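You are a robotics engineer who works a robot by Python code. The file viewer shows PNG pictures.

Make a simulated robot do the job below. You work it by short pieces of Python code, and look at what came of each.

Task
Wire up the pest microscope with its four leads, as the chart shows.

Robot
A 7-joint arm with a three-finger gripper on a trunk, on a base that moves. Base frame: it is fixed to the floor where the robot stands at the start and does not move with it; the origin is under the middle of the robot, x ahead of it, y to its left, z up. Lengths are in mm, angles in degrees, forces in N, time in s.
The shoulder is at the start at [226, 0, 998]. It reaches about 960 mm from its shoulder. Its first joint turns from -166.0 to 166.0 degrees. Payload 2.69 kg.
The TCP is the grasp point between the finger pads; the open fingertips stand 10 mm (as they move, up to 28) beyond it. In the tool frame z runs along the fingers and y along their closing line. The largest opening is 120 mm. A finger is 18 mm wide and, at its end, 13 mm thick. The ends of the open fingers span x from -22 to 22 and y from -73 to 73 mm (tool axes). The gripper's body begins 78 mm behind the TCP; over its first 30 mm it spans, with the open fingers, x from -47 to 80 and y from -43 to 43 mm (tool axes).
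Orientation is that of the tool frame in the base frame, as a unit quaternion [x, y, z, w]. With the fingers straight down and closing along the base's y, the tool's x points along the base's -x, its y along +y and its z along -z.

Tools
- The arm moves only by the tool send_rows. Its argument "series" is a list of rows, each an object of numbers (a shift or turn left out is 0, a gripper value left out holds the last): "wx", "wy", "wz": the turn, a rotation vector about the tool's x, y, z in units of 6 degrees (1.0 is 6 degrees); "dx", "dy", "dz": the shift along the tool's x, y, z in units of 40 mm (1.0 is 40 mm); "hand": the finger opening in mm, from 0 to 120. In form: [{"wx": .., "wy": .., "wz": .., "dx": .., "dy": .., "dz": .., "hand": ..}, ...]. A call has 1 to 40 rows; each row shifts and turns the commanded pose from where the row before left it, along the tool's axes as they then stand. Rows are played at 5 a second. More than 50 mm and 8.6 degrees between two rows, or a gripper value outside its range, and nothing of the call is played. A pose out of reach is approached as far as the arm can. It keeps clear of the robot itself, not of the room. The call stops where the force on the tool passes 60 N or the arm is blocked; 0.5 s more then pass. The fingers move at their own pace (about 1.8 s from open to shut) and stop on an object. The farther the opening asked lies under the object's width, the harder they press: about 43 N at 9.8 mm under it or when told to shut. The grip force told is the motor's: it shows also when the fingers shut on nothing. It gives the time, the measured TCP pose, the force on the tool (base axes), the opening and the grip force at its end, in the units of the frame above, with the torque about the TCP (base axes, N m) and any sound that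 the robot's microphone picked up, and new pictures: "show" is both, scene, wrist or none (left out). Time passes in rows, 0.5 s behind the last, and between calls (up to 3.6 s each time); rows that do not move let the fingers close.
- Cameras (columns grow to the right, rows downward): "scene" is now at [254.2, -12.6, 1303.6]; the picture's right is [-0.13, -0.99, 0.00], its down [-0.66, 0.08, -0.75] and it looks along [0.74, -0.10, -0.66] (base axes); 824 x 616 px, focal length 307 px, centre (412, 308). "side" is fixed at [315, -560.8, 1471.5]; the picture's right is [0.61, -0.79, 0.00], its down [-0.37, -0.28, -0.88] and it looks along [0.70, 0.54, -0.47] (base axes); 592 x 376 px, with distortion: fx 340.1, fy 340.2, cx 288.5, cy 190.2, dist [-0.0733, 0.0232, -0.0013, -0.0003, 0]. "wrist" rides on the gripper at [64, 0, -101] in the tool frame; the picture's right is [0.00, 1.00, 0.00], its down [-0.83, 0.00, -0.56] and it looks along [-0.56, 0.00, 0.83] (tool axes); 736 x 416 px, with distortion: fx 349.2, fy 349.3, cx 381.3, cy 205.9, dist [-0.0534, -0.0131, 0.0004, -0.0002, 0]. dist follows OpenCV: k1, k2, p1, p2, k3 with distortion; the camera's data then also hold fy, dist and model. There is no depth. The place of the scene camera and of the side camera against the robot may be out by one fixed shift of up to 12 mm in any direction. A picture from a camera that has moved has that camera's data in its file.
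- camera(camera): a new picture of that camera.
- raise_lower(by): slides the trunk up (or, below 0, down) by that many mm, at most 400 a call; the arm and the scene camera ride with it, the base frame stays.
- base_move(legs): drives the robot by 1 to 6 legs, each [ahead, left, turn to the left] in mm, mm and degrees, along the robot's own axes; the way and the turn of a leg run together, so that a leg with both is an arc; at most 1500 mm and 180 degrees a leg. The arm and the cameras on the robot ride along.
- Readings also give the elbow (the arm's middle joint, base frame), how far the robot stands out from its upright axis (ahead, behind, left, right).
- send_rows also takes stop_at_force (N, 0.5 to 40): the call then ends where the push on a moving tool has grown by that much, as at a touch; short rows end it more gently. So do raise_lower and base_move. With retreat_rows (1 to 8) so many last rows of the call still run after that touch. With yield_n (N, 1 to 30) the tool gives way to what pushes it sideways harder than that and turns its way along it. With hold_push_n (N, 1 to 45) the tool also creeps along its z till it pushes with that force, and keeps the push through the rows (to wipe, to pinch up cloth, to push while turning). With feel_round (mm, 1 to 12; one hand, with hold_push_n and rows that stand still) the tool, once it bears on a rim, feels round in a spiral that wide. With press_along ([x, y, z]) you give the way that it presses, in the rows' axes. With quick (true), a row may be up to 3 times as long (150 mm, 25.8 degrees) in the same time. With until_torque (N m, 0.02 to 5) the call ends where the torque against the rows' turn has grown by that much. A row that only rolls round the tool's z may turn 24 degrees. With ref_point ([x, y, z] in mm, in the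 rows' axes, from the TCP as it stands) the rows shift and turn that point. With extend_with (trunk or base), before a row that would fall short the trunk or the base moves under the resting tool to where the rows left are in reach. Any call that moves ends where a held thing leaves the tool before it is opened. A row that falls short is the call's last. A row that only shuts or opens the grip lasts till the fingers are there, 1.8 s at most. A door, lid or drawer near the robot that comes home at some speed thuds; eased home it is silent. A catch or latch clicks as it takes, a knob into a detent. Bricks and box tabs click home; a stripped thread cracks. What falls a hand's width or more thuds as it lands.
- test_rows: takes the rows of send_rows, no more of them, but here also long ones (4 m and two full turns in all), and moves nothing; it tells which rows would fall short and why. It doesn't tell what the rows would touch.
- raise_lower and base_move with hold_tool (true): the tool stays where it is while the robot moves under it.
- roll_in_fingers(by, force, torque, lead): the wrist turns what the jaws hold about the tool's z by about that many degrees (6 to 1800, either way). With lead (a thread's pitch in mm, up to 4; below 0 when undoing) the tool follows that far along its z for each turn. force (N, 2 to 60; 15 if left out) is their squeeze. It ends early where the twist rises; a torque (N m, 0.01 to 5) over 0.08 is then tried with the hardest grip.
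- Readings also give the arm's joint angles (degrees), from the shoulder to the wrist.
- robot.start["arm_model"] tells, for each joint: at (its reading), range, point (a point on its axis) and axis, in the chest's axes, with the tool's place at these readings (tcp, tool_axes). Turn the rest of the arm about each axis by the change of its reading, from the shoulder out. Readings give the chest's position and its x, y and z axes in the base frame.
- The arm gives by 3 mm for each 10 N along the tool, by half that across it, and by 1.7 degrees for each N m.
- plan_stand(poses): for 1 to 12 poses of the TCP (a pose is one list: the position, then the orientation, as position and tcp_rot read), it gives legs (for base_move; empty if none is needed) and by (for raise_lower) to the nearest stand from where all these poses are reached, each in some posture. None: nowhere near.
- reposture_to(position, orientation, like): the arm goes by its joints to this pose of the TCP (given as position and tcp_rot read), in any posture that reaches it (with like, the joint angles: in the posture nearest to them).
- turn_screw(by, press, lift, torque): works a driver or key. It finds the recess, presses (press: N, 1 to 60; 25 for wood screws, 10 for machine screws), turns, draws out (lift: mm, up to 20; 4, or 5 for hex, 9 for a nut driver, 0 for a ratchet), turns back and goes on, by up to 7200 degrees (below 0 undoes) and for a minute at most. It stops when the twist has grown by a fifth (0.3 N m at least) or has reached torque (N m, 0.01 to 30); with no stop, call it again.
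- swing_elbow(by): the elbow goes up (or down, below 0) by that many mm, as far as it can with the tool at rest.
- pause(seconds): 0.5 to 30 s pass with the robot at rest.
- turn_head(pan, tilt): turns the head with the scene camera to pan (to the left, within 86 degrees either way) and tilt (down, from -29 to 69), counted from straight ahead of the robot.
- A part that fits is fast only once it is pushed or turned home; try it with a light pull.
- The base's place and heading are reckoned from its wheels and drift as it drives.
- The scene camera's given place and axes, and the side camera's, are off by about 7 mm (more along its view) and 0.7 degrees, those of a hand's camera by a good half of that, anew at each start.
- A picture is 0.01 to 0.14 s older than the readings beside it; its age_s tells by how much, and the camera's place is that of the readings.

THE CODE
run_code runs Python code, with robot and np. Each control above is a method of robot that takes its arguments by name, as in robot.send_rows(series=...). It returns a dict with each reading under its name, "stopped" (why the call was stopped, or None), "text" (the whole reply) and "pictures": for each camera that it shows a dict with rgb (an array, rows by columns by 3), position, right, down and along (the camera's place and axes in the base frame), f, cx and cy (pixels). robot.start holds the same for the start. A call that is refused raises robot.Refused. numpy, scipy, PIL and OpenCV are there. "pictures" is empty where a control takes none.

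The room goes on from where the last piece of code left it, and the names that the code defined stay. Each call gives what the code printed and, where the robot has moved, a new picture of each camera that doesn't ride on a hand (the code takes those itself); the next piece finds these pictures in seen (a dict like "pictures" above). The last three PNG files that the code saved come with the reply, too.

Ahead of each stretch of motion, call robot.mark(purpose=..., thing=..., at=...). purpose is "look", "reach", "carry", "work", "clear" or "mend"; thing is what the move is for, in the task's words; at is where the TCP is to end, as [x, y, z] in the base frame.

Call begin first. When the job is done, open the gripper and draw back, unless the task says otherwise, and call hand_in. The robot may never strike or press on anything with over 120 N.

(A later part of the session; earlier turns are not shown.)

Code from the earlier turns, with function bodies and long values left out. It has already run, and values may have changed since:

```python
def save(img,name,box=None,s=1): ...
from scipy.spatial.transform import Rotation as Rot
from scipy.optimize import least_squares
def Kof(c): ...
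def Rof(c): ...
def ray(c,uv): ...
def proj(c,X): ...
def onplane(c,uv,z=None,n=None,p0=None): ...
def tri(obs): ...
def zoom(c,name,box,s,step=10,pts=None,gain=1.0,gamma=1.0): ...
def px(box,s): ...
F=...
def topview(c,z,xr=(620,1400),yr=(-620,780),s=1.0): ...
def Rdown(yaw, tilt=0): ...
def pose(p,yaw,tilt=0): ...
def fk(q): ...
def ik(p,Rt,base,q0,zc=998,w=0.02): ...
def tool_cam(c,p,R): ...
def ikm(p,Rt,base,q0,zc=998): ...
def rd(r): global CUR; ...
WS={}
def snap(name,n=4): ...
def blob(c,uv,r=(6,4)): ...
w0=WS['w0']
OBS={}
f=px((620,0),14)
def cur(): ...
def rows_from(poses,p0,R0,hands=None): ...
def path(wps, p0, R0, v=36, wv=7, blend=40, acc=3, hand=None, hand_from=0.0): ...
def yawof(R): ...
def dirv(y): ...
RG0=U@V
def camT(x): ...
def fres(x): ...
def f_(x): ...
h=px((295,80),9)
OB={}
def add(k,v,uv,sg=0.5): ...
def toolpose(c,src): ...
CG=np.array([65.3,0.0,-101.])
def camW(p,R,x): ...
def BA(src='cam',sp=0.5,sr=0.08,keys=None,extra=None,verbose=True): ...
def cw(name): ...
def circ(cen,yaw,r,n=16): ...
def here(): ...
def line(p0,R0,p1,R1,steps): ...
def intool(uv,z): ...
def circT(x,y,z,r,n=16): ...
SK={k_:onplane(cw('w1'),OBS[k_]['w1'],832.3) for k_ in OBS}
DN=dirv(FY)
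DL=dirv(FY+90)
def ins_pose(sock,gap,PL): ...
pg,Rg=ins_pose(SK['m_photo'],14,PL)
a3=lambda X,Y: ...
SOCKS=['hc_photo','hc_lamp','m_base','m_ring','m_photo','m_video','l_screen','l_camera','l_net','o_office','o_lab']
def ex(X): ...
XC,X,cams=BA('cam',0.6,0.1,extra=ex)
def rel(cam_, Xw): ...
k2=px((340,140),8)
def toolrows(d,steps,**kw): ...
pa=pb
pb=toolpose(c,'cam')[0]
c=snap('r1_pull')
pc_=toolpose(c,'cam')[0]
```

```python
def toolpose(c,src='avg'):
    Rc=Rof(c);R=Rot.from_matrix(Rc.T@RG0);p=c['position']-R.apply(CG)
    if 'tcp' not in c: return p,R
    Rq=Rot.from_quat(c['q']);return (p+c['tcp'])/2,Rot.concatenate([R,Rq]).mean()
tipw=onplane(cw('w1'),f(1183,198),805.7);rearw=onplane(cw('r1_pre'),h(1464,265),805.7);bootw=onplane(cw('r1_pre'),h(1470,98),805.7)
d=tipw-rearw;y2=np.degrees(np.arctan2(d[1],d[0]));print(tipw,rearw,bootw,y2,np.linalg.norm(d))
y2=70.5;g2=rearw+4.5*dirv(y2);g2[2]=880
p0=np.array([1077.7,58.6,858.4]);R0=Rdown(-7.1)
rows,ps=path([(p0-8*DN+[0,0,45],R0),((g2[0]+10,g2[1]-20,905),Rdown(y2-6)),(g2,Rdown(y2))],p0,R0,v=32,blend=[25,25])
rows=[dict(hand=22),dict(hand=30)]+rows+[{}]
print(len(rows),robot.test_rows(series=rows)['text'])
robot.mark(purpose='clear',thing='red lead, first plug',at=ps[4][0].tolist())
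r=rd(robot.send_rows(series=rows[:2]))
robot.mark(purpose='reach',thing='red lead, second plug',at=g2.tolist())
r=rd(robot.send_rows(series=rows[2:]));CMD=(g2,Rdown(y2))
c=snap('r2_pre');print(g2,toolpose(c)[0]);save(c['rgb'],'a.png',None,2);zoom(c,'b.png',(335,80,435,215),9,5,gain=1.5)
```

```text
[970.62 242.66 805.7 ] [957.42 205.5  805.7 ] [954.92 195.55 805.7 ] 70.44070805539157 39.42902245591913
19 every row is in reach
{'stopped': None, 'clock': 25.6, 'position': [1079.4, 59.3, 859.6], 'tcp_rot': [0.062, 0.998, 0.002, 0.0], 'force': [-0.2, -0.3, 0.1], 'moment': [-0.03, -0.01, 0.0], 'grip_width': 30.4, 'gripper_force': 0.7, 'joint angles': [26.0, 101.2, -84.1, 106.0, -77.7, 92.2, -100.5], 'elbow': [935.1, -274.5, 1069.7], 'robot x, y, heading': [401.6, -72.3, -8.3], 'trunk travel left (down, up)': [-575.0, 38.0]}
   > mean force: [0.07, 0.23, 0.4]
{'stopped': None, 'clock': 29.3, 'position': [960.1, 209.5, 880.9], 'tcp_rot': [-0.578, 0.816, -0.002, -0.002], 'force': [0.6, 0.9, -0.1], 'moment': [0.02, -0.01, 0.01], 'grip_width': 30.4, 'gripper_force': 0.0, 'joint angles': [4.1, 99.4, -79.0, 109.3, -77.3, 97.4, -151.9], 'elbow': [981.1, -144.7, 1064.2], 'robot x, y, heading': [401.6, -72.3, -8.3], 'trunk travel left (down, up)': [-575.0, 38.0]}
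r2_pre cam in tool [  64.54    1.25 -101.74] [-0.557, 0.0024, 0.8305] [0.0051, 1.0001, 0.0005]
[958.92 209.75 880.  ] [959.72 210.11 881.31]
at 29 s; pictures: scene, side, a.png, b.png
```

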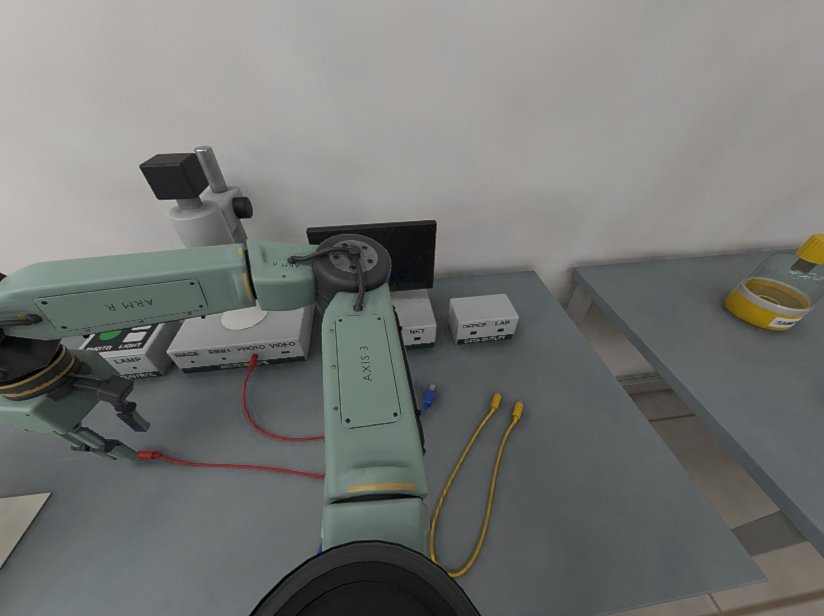

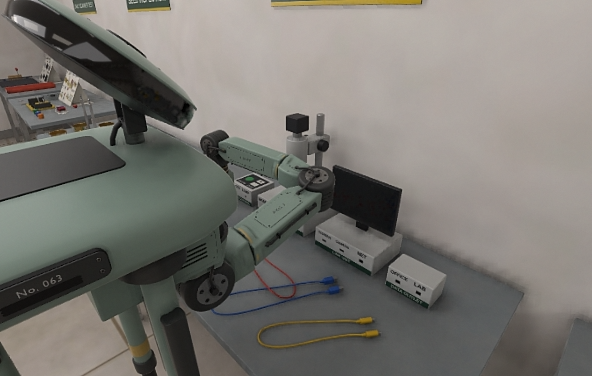

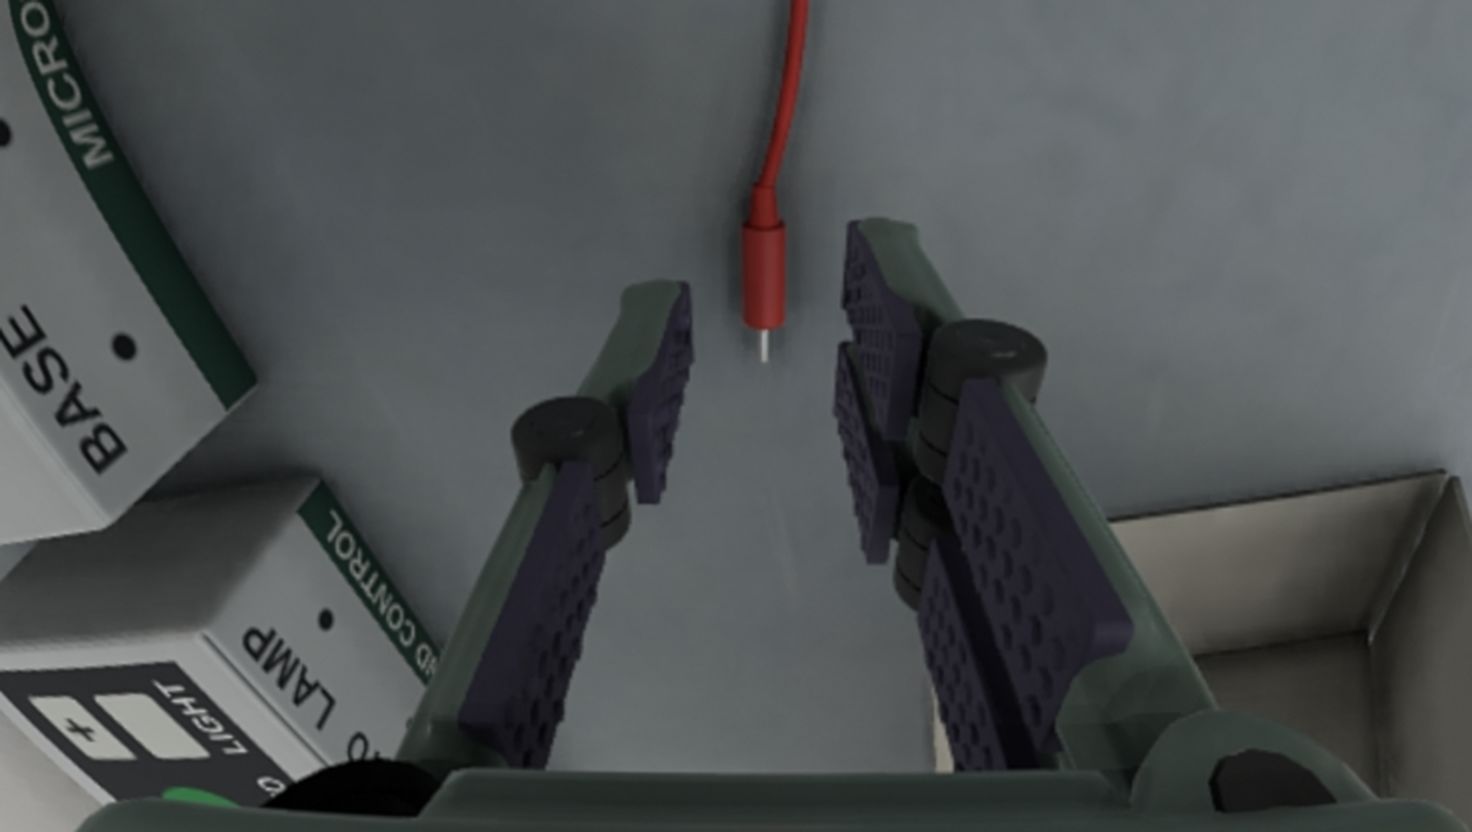

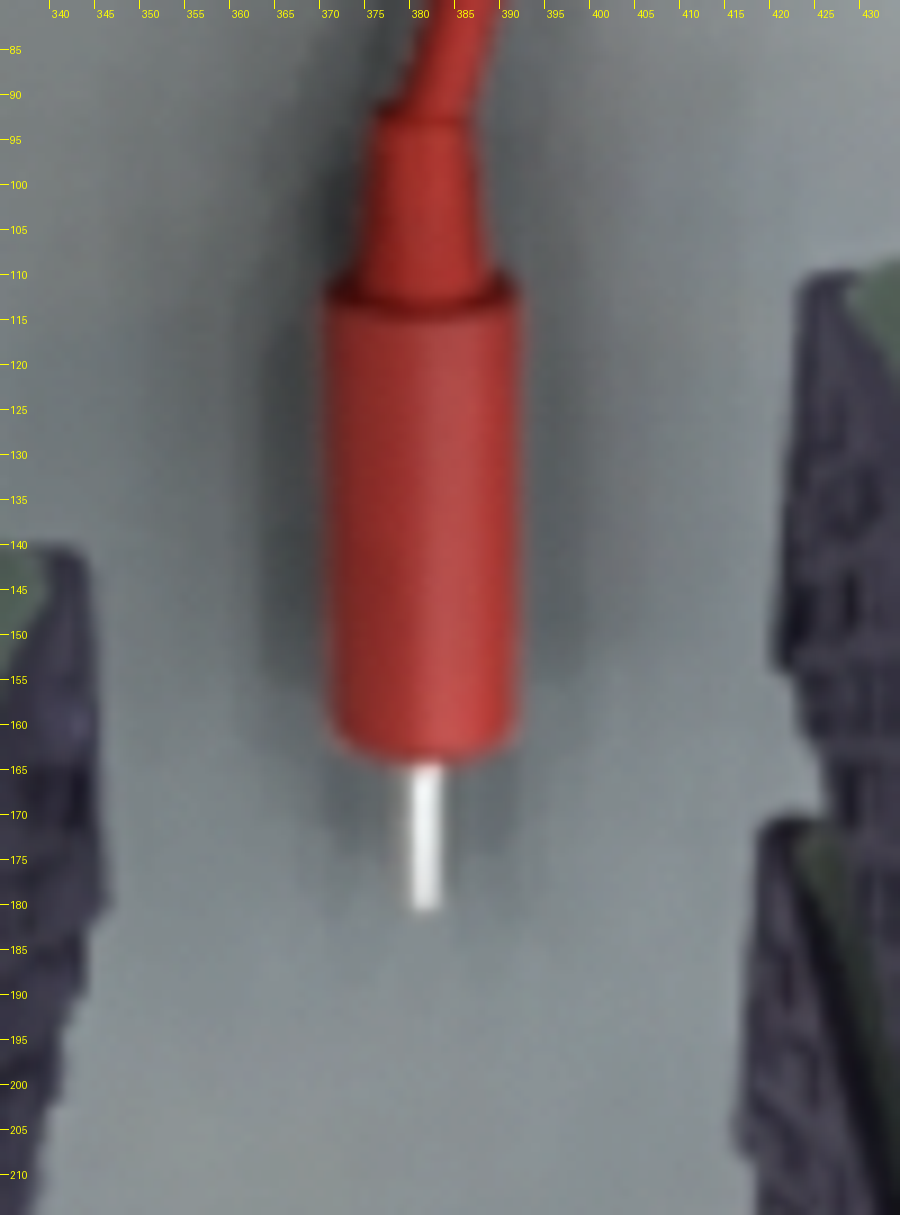

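```python
c=WS['r2_pre']
add('m_base','r2_pre',blob(c,(61.5,173),(10,10)),.3);add('hc_lamp','r2_pre',blob(c,(162.5,309.5),(8,8)),.3)
XC,X,cams=BA('avg',0.6,0.1,extra=ex);ct=camT(XC)
for nm in('r1_ins0','r1_ins1','r1_ins3','r1_pull'): print(nm,rel(cams[nm],X['m_photo']))
def cw(name): return dict(camW(*toolpose(WS[name]),XC),rgb=WS[name]['rgb'])
m=px((335,80),9);c=cw('r2_pre')
rear=onplane(c,m(423,290),805.7);front=onplane(c,m(424,728),805.7);tip=onplane(c,m(423,902),805.7)
d=tip-rear;print(rear,front,tip,np.degrees(np.arctan2(d[1],d[0])),np.linalg.norm(front-rear))
pT,RT=toolpose(WS['r2_pre']);print('in tool',RT.inv().apply(rear-pT),RT.inv().apply(front-pT),RT.inv().apply(tip-pT))
u0=blob(w0,F['hc_photo'][1],(4,3));u1=OBS['hc_lamp']['w0']
print('hc spacing',np.linalg.norm(onplane(cw('w0'),u0,834)-onplane(cw('w0'),u1,834)),'base-ring',np.linalg.norm(onplane(cw('w0'),OBS['m_base']['w0'],834)-onplane(cw('w0'),OBS['m_photo']['w0'],834)))
```

```text
avg cost 29.9 cam [  64.27   -1.22 -101.35    0.02    0.2    -0.26   28.14   -0.03    1.02] sd [0.31 0.26 0.31 0.08 0.13 0.09]
   r1_down [-0.19  0.25  0.07 -0.01  0.03 -0.02]
   r1_ins0 [ 0.41  0.26 -0.01  0.04 -0.02 -0.05]
   r1_ins1 [ 0.43 -0.16  0.05  0.   -0.01 -0.02]
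   r1_ins2 [ 0.07  0.14 -0.07 -0.    0.    0.01]
   r1_ins3 [-0.46  0.15 -0.25  0.03  0.01 -0.05]
   r1_pre [ 0.18 -1.3   0.26 -0.04 -0.04 -0.03]
   r1_pull [-0.32  0.55  0.04 -0.01  0.01  0.04]
   r2_pre [-0.31  0.27 -0.48  0.02  0.04  0.01]
   w1 [ 0.21 -0.15  0.27  0.01 -0.04  0.03]
   l_screen [1076.73 -124.25  833.84] sd [0.54 0.59 0.49] maxres 0.2
   m_video [1094.33   -1.12  833.83] sd [0.42 0.32 0.49] maxres 0.1
   m_photo [1102.44   56.47  833.83] sd [0.45 0.3  0.5 ] maxres 0.2
   m_base [1118.61  170.6   833.83] sd [0.45 0.4  0.49] maxres 0.1
   hc_lamp [1133.12  272.78  833.82] sd [0.67 0.7  0.5 ] maxres 0.1
   m_gb [1123.54  200.41  800.47] sd [0.7  0.57 0.59] maxres 0.4
   m_gt [1124.19  201.23  816.58] sd [0.89 0.66 0.84] maxres 1.0
   h_gb [1129.09  239.81  800.51] sd [0.78 0.74 0.61] maxres 0.5
   h_gt [1128.39  239.1   817.93] sd [1.01 0.93 0.91] maxres 0.4
   h_pan [1146.63  247.48  866.43] sd [1.52 1.27 1.32] maxres 0.0
   r1tip [1008.93  229.65  805.67] sd [0.42 0.55 0.39] maxres 0.3
   r1rear [995.96 191.61 805.66] sd [0.39 0.43 0.39] maxres 0.3
   m_ring [1110.56  114.05  833.81] sd [0.44 0.3  0.5 ] maxres 0.1
r1_ins0 [-48.94  -1.22  21.5 ]
r1_ins1 [-39.52  -0.8   23.34]
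r1_ins3 [-24.05  -0.3   25.27]
r1_pull [-24.08  -0.3   25.21]
[958.36 204.57 805.7 ] [967.28 230.96 805.7 ] [971.33 242.63 805.7 ] 71.18351351940068 27.85127168944058
in tool [ 5.31 -0.42 75.64] [-22.54  -0.09  75.5 ] [-34.9   -0.03  75.44]
hc spacing 59.91944910535319 base-ring 114.88319589956396
at 29 s; pictures: none, as the robot has not moved
```

```python
def BA(sp=0.5,sr=0.08,keys=None,extra=None,verbose=True):
    ks=[k for k in OB if len(OB[k])>1 and (keys is None or k in keys)];vs=sorted({v for k in ks for v in OB[k]})
    tp_={v:toolpose(WS[v]) for v in vs}
    X0_=[X[k] if k in X else tri([(camW(*tp_[v],XC),uv) for v,(uv,_) in OB[k].items()])[0] for k in ks]
    def unpack(z):
        x=z[:9];dv=z[9:9+6*len(vs)].reshape(-1,6);Xs=z[9+6*len(vs):].reshape(-1,3)
        tps={v:(tp_[v][0]+d[:3],Rot.from_rotvec(np.radians(d[3:]))*tp_[v][1]) for v,d in zip(vs,dv)}
        return x,dv,dict(zip(ks,Xs)),{v:camW(*tps[v],x) for v in vs},tps
    def fun(z):
        x,dv,Xs,cams,tps=unpack(z);res=[f_(x),(dv[:,:3]/sp).ravel(),(dv[:,3:]/sr).ravel()]
        for v in vs:
            kk=[k for k in ks if v in OB[k]];uv=np.atleast_2d(proj(cams[v],[Xs[k] for k in kk]))
            res.append(((uv-np.array([OB[k][v][0] for k in kk]))/np.array([OB[k][v][1] for k in kk])[:,None]).ravel())
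        if extra: res.append(extra(Xs,tps))
        return np.concatenate(res)
    s=least_squares(fun,np.r_[XC,np.zeros(6*len(vs)),np.ravel(X0_)]);x,dv,Xs,cams,tps=unpack(s.x)
    if verbose:
        sd=np.sqrt(np.diag(np.linalg.pinv(s.jac.T@s.jac)))
        print('cost',round(2*s.cost,1),'cam',x,'sd',sd[:6])
        for i,k in enumerate(ks): print('  ',k,Xs[k],'sd',sd[9+6*len(vs)+3*i:][:3],'maxres',round(max(np.abs(proj(cams[v],Xs[k])-OB[k][v][0]).max() for v in OB[k]),1))
    return x,Xs,tps
def tl(tp,Xw): return tp[1].inv().apply(Xw-tp[0])
def ex(X,tps):
    zs=np.array([X[k_][2] for k_ in SOCKS if k_ in X])
    return np.r_[(X['r1tip'][2]-X['r1rear'][2])/.2,(tl(tps['r1_down'],X['r1tip'])[2]-tl(tps['r1_ins3'],X['m_photo'])[2])/.3,(X['m_gb'][2]-X['h_gb'][2])/.3,(zs-zs.mean())/.1]
XC,X,TPS=BA(0.5,0.08,extra=ex);ct=camT(XC)
for nm in('r1_ins0','r1_ins1','r1_ins3','r1_pull'): print(nm,tl(TPS[nm],X['m_photo']),TPS[nm][0])
print(tl(TPS['r1_down'],X['r1tip']),tl(TPS['r1_down'],X['r1rear']),TPS['r1_down'][0])
```

```text
cost 34.1 cam [  64.33   -1.23 -101.41    0.01    0.19   -0.25   28.17   -0.      1.02] sd [0.29 0.24 0.32 0.07 0.12 0.08]
   l_screen [1076.63 -124.2   833.98] sd [0.53 0.57 0.56] maxres 0.2
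   m_video [1094.23   -1.11  833.98] sd [0.43 0.3  0.56] maxres 0.1
   m_photo [1102.35   56.44  833.98] sd [0.46 0.27 0.57] maxres 0.2
   m_base [1118.53  170.55  833.99] sd [0.47 0.39 0.56] maxres 0.1
   hc_lamp [1133.07  272.68  833.97] sd [0.66 0.69 0.57] maxres 0.2
   m_gb [1123.08  200.1   801.08] sd [0.9  0.68 1.  ] maxres 0.4
   m_gt [1124.08  201.14  816.78] sd [0.92 0.68 0.93] maxres 1.0
   h_gb [1128.65  239.41  801.09] sd [0.97 0.92 1.01] maxres 0.4
   h_gt [1128.27  238.98  818.15] sd [1.03 0.95 1.  ] maxres 0.5
   h_pan [1146.47  247.28  866.66] sd [1.52 1.25 1.32] maxres 0.0
   r1tip [1009.32  230.8   804.04] sd [0.42 0.6  0.73] maxres 0.3
   r1rear [996.19 192.32 804.05] sd [0.38 0.47 0.76] maxres 0.3
   m_ring [1110.48  114.03  833.95] sd [0.45 0.28 0.57] maxres 0.1
r1_ins0 [-48.87  -1.23  21.39] [1054.08   63.72  855.54]
r1_ins1 [-39.43  -0.81  23.22] [1063.37   62.14  857.29]
r1_ins3 [-23.96  -0.31  25.15] [1078.81   59.54  859.34]
r1_pull [-24.    -0.31  25.09] [1078.5    59.61  859.01]
[-37.26  -0.17  25.13] [ 3.4  -0.45 25.08] [996.86 195.66 829.13]
at 29 s; pictures: none, as the robot has not moved
```

```python
ZTAB=798.25;ZS=834.0;ZG=829.1
for k_ in X:
    if k_ in SOCKS: SK[k_]=X[k_]
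c=cw('r2_pre')
rear=onplane(c,m(423,290),804.05);front=onplane(c,m(424,728),804.05);tip=onplane(c,m(423,902),804.05)
d=tip-rear;y2=np.degrees(np.arctan2(d[1],d[0]))
g=(rear+front)/2-10.2*dirv(y2);g[2]=ZG
p0,R0=toolpose(WS['r2_pre']);print(p0,g,y2)
ps=line(p0,R0,g,Rdown(y2),[6,11,13,11,6,3,1.5])
rows=rows_from(ps,p0,R0)
robot.mark(purpose='reach',thing='red lead, second plug',at=g.tolist())
r=rd(robot.send_rows(series=rows))
c=snap('r2_down');print(toolpose(c)[0])
def plugmarks(rear_x,front_x,z,r,y=0): return proj(ct,circT(rear_x,y,z,r)+circT(front_x,y,z,r))
zoom(c,'b.png',(335,120,435,250),9,5,plugmarks(3.5,-24,25.1,5.8),gain=1.5)
```

```text
[959.72 210.11 881.31] [959.74 208.74 829.1 ] 71.17325330368777
{'stopped': None, 'clock': 31.0, 'position': [958.6, 210.3, 828.3], 'tcp_rot': [-0.582, 0.813, 0.001, 0.001], 'force': [-0.5, -0.5, 2.6], 'moment': [-0.01, 0.09, -0.02], 'grip_width': 30.4, 'gripper_force': 0.0, 'joint angles': [4.7, 95.7, -83.9, 111.9, -82.6, 93.3, -151.6], 'elbow': [984.0, -149.1, 1033.9], 'robot x, y, heading': [401.6, -72.3, -8.3], 'trunk travel left (down, up)': [-575.0, 38.0]}
r2_down cam in tool [  65.      1.27 -101.58] [-0.5573, -0.0004, 0.8304] [0.0023, 1.0, 0.002]
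[958.3  210.65 828.65]
at 31 s; pictures: scene, side, b.png
```

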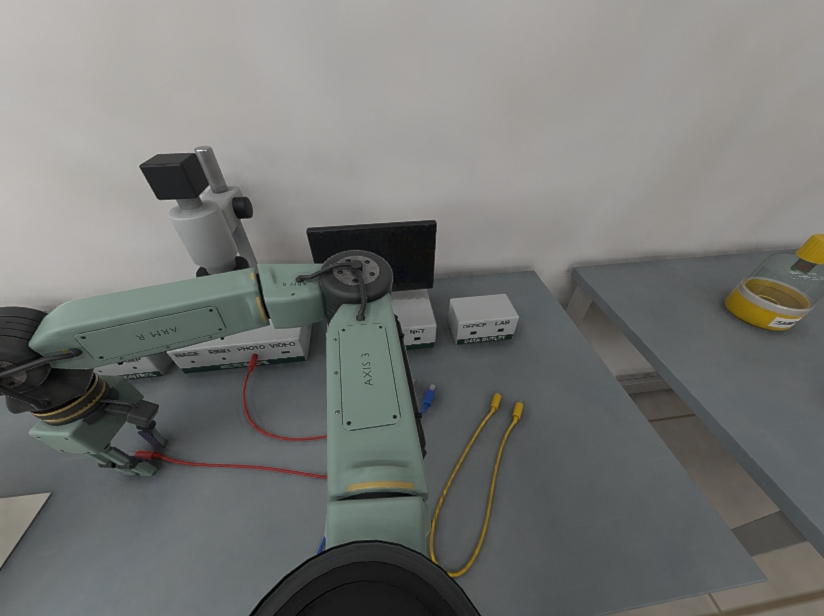

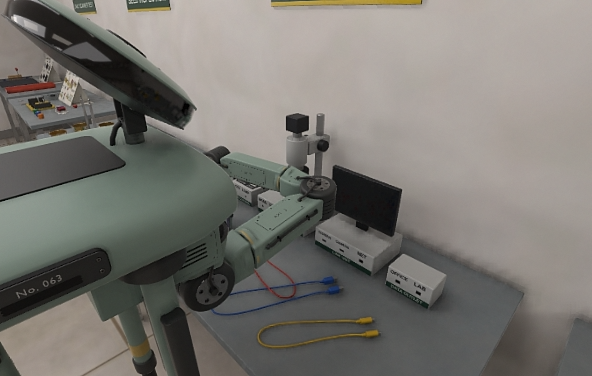

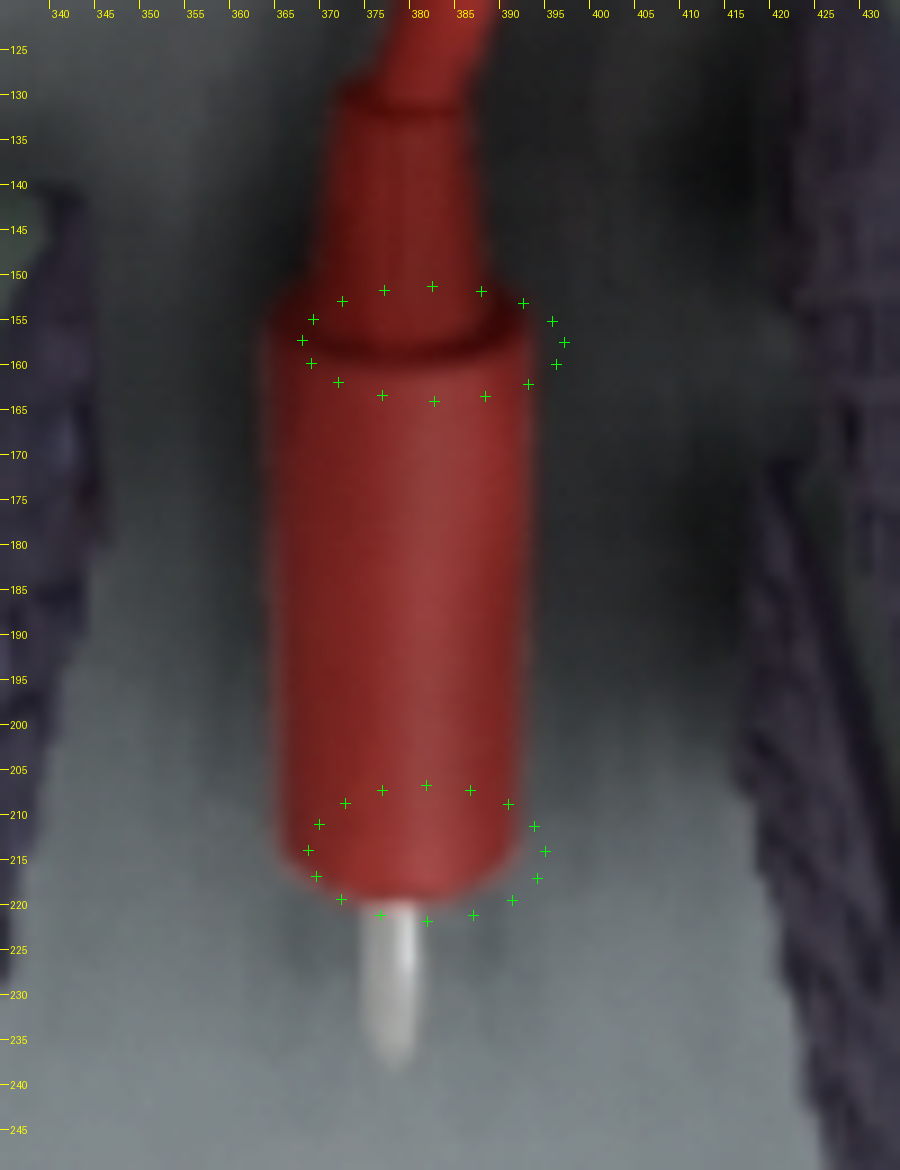

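```python
r=rd(robot.send_rows(series=[dict(dx=1.0/40,dy=-1.0/40,dz=-1.2/40,hand=18),dict(hand=3),{}]))
c=snap('r2_grip');print(toolpose(c)[0])
zoom(c,'b.png',(335,120,435,250),9,5,plugmarks(3.5,-24,25.1,5.8),gain=1.7)
```

```text
{'stopped': None, 'clock': 32.3, 'position': [961.1, 209.9, 827.6], 'tcp_rot': [-0.582, 0.813, 0.001, 0.0], 'force': [0.0, 0.2, 0.5], 'moment': [0.0, -0.02, -0.02], 'grip_width': 11.8, 'gripper_force': 32.1, 'joint angles': [4.9, 95.7, -83.9, 111.9, -82.5, 93.3, -151.8], 'elbow': [982.9, -152.8, 1035.8], 'robot x, y, heading': [401.6, -72.3, -8.3], 'trunk travel left (down, up)': [-575.0, 38.0]}
   > mean force: [0.18, 0.59, 0.14]
r2_grip cam in tool [  66.43    2.33 -103.97] [-0.5562, 0.0004, 0.831] [0.0033, 1.0, 0.0018]
[960.01 209.69 829.1 ]
at 32 s; pictures: scene, side, b.png
```

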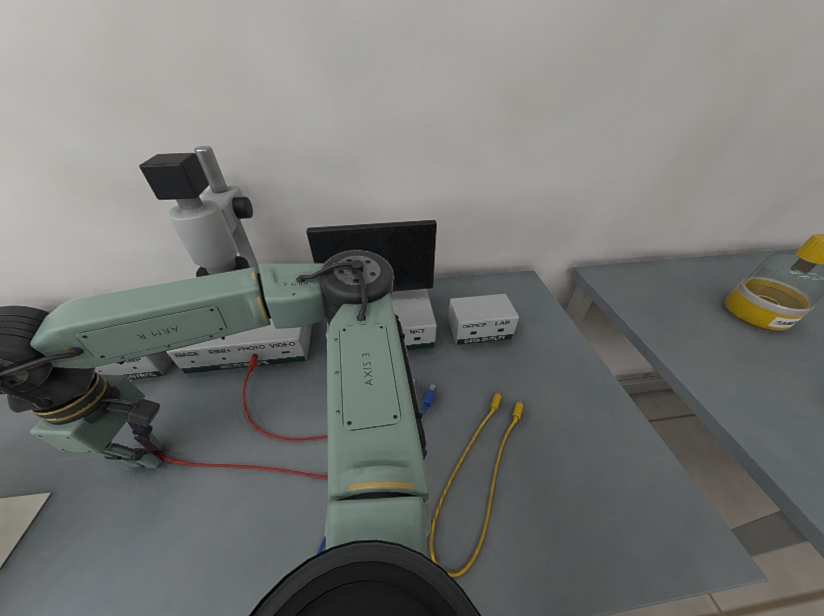

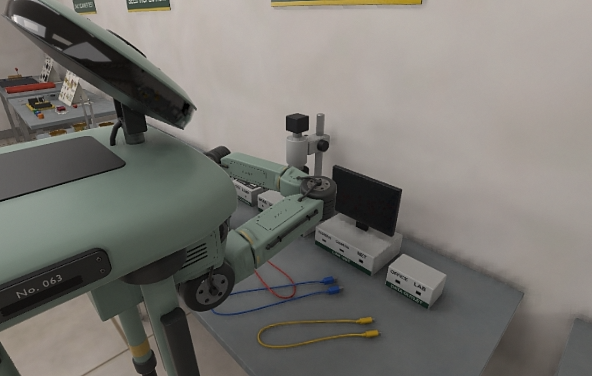

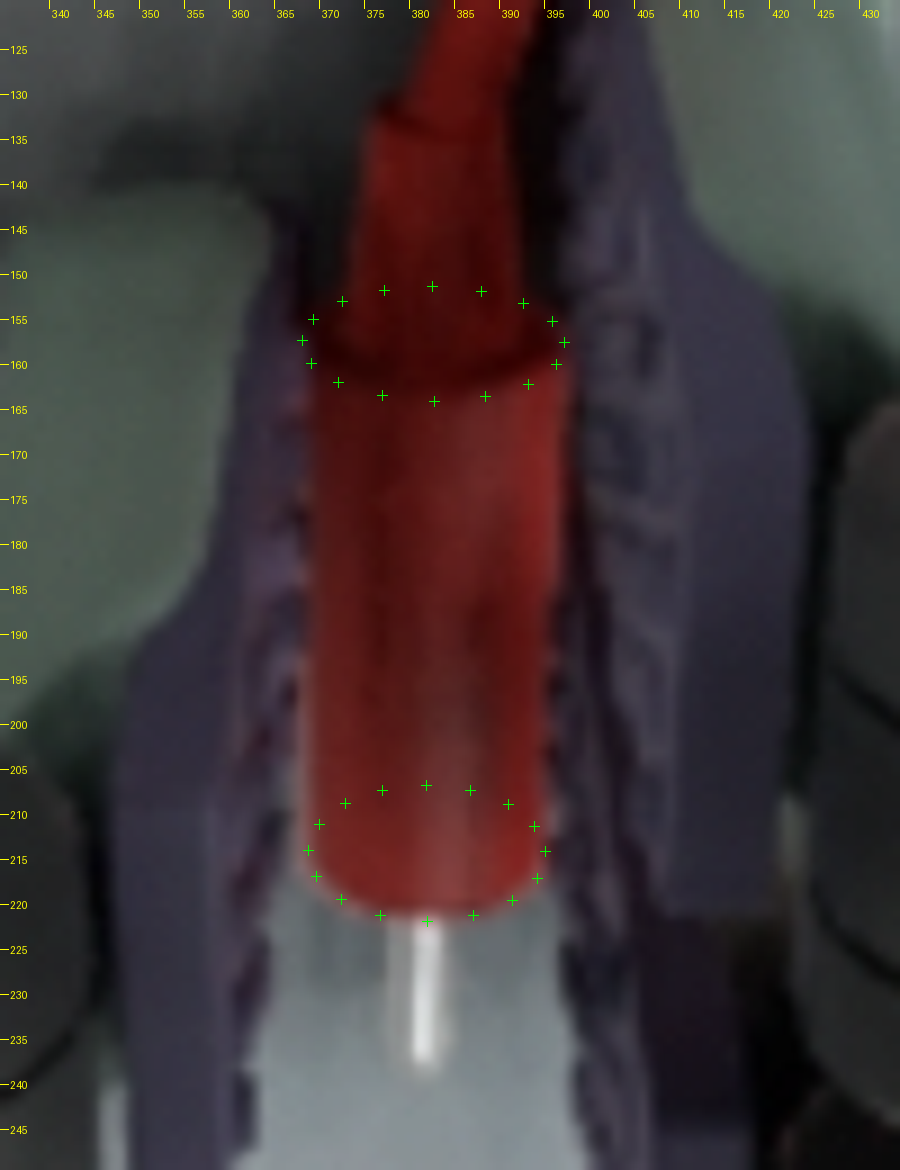

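```python
SK['hc_photo']=X['hc_lamp']+59.9*DL
PL=dict(tip=np.array([-37.2,-0.3,25.0]),yaw=-0.7)
p0=np.array([959.6,209.0,829.2]);R0=Rdown(71.2)
pg,Rg=ins_pose(SK['hc_photo'],12,PL)
rows,ps=path([(p0+[0,0,45],R0),(pg-35*DN+[0,0,8],Rg),(pg,Rg)],p0,R0,v=26,wv=7,blend=[25,25],acc=3)
print(len(rows),robot.test_rows(series=rows)['text'])
robot.mark(purpose='carry',thing='red lead, second plug, to hand control PHOTO',at=pg.tolist())
r=rd(robot.send_rows(series=rows+[{}]));CMD=(pg,Rg)
c=snap('r2_ins0');print(pg,toolpose(c)[0],yawof(toolpose(c)[1]));save(c['rgb'],'a.png',None,2)
zoom(c,'b.png',(340,140,425,290),8,10,np.vstack([proj(cw('r2_ins0'),SK['hc_photo']),plugmarks(3.5,-24,25.1,5.8)]),gain=1.5)
```

```text
18 every row is in reach
{'stopped': None, 'clock': 36.3, 'position': [1094.7, 337.9, 860.4], 'tcp_rot': [0.066, 0.998, 0.002, -0.001], 'force': [0.9, -0.4, -0.8], 'moment': [-0.01, 0.03, -0.01], 'grip_width': 11.8, 'gripper_force': 32.2, 'joint angles': [-19.5, 100.5, -90.8, 63.3, -80.0, 93.8, -97.6], 'elbow': [967.2, -0.9, 1064.5], 'robot x, y, heading': [401.6, -72.3, -8.3], 'trunk travel left (down, up)': [-575.0, 38.0]}
r2_ins0 cam in tool [ 66.83   0.61 -99.05] [-0.5548, 0.002, 0.832] [0.0034, 1.0001, -0.0002]
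[1092.84  338.8   858.97] [1093.9   338.23  859.38] -7.6114359767079325
at 36 s; pictures: scene, side, a.png, b.png
```

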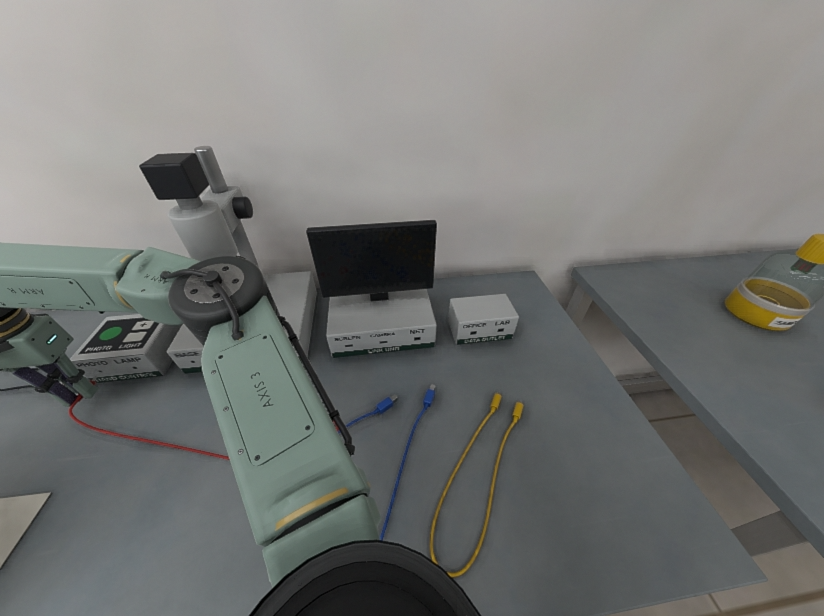

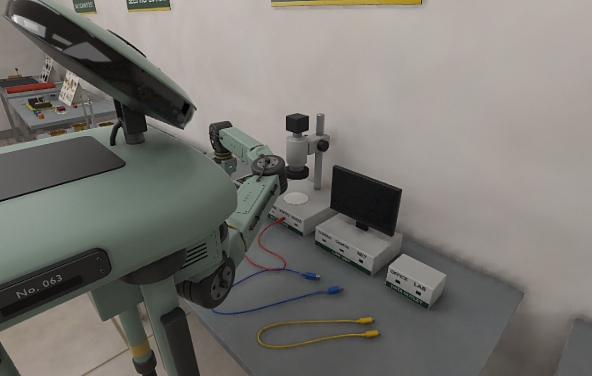

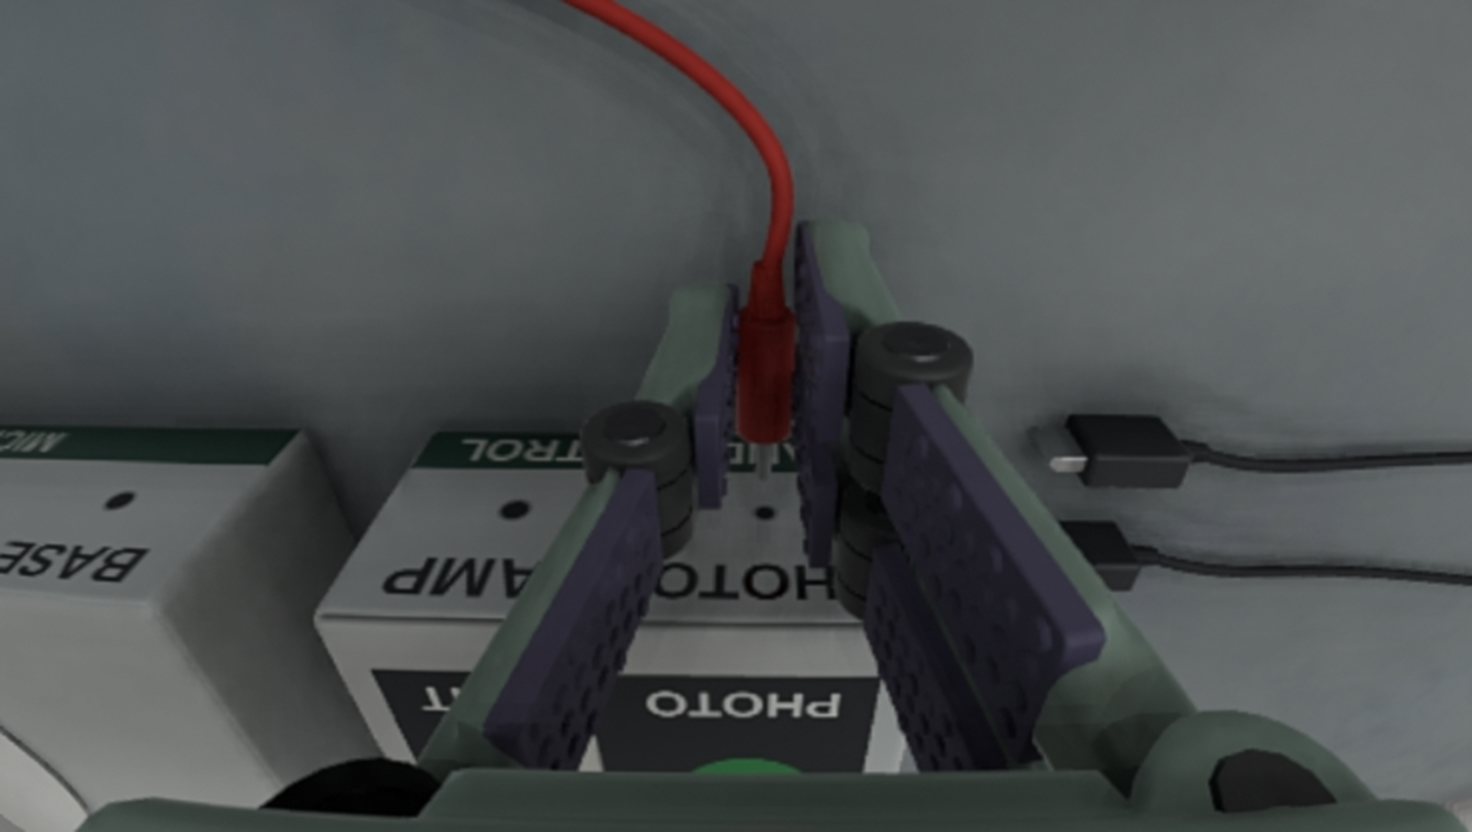

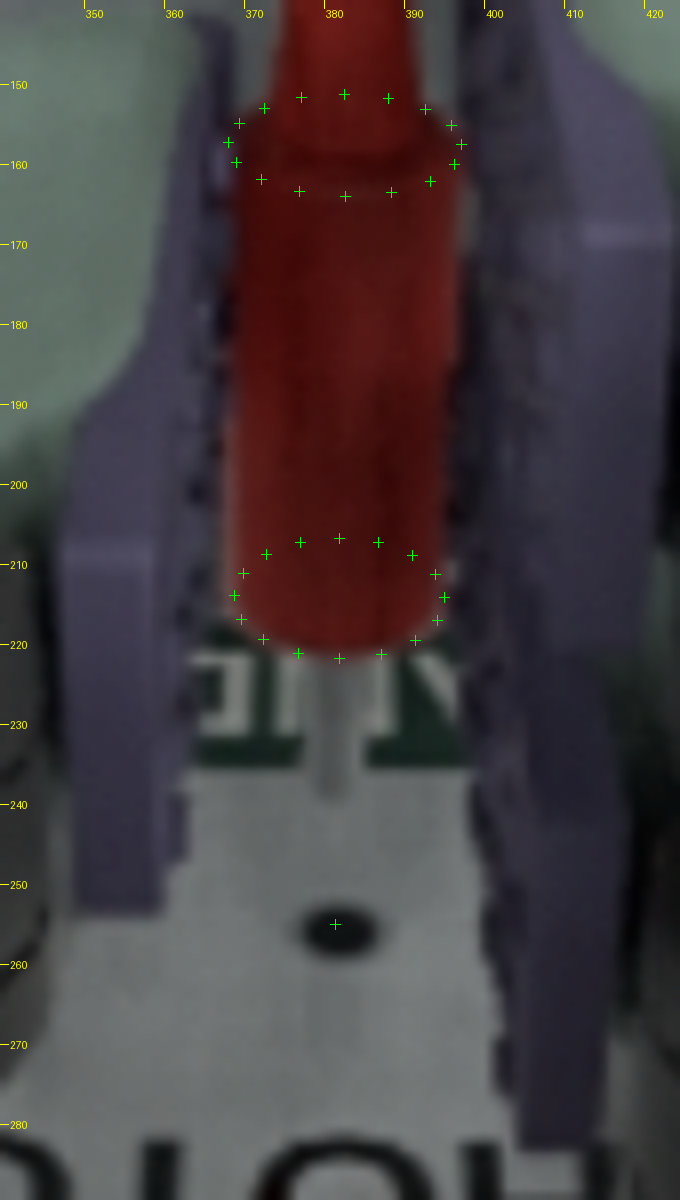

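```python
def locate(name,obs,target,sp=0.7,sr=0.12):
    # refine this view's tool pose on known sockets; return the target socket in the tool frame
    p,R=toolpose(WS[name])
    def fun(z):
        tp=(p+z[:3],Rot.from_rotvec(np.radians(z[3:6]))*R);cm=camW(*tp,XC);res=[z[:3]/sp,z[3:6]/sr]
        for i,(k_,(uv,sg)) in enumerate(obs.items()):
            res.append((proj(cm,SK[k_]+z[6+i]*DL)-uv)/0.3);res.append([z[6+i]/sg])
        return np.concatenate(res)
    s=least_squares(fun,np.zeros(6+len(obs)));z=s.x;tp=(p+z[:3],Rot.from_rotvec(np.radians(z[3:6]))*R)
    i=list(obs).index(target);Xs=SK[target]+z[6+i]*DL
    print('dpose',z[:6],'dsock',z[6:],'cost',round(2*s.cost,1))
    return tl(tp,Xs),tp
def find(name,k_,r_,uv=None):
    u0=proj(cw(name),SK[k_]) if uv is None else uv;u=blob(WS[name],u0,r_);print(k_,np.round(u0,1),u);return u
nm='r2_ins0'
obs={'hc_photo':(find(nm,'hc_photo',(8,6)),1.0),'hc_lamp':(find(nm,'hc_lamp',(11,8)),.4),'m_base':(find(nm,'m_base',(11,8)),.2)}
st,tp=locate(nm,obs,'hc_photo');print('socket in tool',st)
print('tip',intool(k2(331,788),25.0),'rear',intool(k2(347,138),25.0))
zoom(WS[nm],'a.png',(500,190,640,310),10,10,gain=2.2,gamma=0.8)
```

```text
hc_photo [381.5 255.1] [381.91 256.03]
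hc_lamp [257.2 253.3] [257.07 254.51]
m_base [ 59.8 248.6] [ 59.5  249.93]
dpose [-0.3   0.05 -0.37  0.05  0.01 -0.04] dsock [ 0.19 -0.01 -0.  ] cost 0.8
socket in tool [-48.46   0.23  24.89]
tip [-37.44  -0.36  25.  ] rear [ 3.87  0.08 25.  ]
at 36 s; pictures: a.png
```

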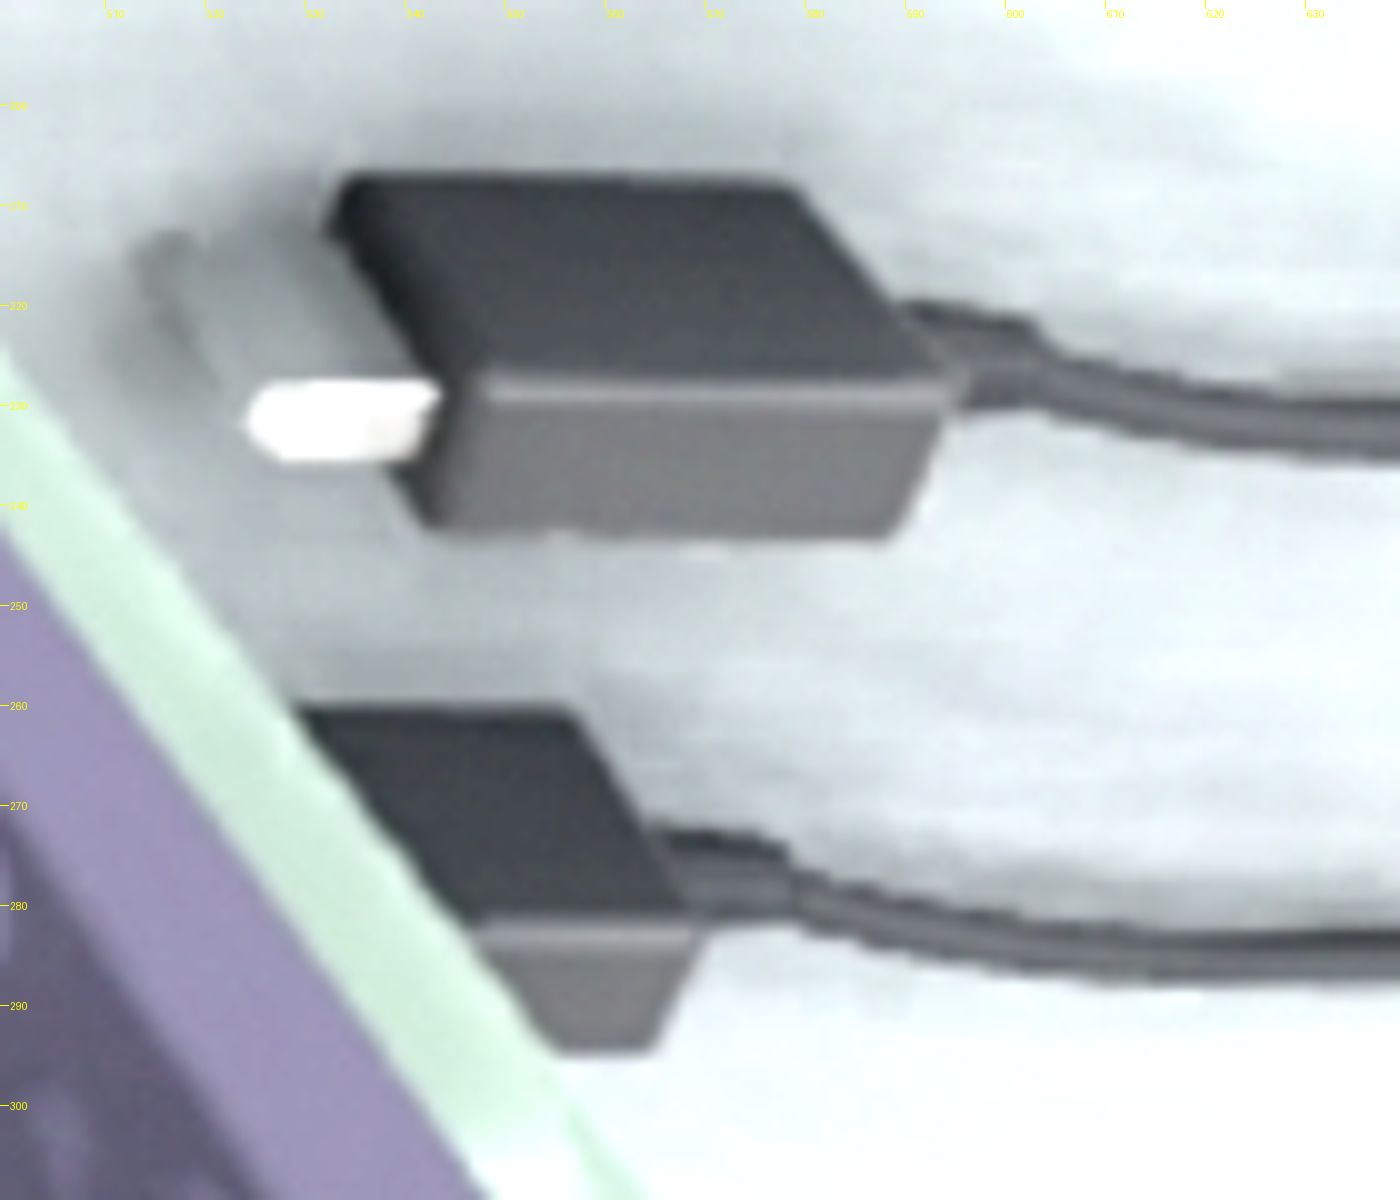

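```python
robot.mark(purpose='work',thing='red lead, second plug, into hand control PHOTO',at=(pg+24.5*DN).tolist())
pa=tp[0]
r=rd(robot.send_rows(series=toolrows([-8,0.62,-0.1],[1,1])+toolrows([-21,-.2,0],[2.5,2.5,2.5,2.5,2.5,2,1.5,1.5,1.5,1,1]),stop_at_force=18))
nm='r2_ins1';c=snap(nm);pb=toolpose(c)[0];print(pb,'moved',(pb-pa)@DN,(pb-pa)@DL,(pb-pa)[2])
SK['hc_photo']=X['hc_lamp']+60.1*DL
obs={'hc_lamp':(find(nm,'hc_lamp',(11,8)),.2),'m_base':(find(nm,'m_base',(11,8)),.2)}
_,tp=locate(nm,obs,'hc_lamp');print(tl(tp,SK['hc_photo']))
zoom(c,'b.png',(345,140,420,270),8,5,plugmarks(3.5,-24,25.1,5.8),gain=1.7);save(c['rgb'],'a.png',None,2)
```

```text
{'stopped': None, 'clock': 39.3, 'position': [1118.1, 334.4, 859.1], 'tcp_rot': [0.065, 0.998, 0.003, -0.006], 'force': [-8.7, 0.5, 0.5], 'moment': [0.01, 0.26, -0.02], 'grip_width': 11.8, 'gripper_force': 32.0, 'joint angles': [-21.2, 100.0, -91.2, 56.6, -80.1, 94.5, -102.8], 'elbow': [964.6, 7.3, 1060.4], 'robot x, y, heading': [401.7, -72.3, -8.3], 'trunk travel left (down, up)': [-575.0, 38.0]}
   > heard: snap
r2_ins1 cam in tool [  66.61    1.36 -100.98] [-0.5548, 0.003, 0.8319] [0.0073, 1.0, 0.0011]
[1117.47  335.13  859.06] moved 24.075929002484123 0.27436456630284667 0.04274594404887466
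hc_lamp [246.4 213.5] [245.39 213.29]
m_base [ 35.7 209.8] [ 34.65 209.69]
dpose [ 0.21  0.3  -0.11  0.02 -0.    0.  ] dsock [-0.02 -0.01] cost 0.4
[-24.46  -0.27  24.66]
at 39 s; pictures: scene, side, b.png, a.png
```

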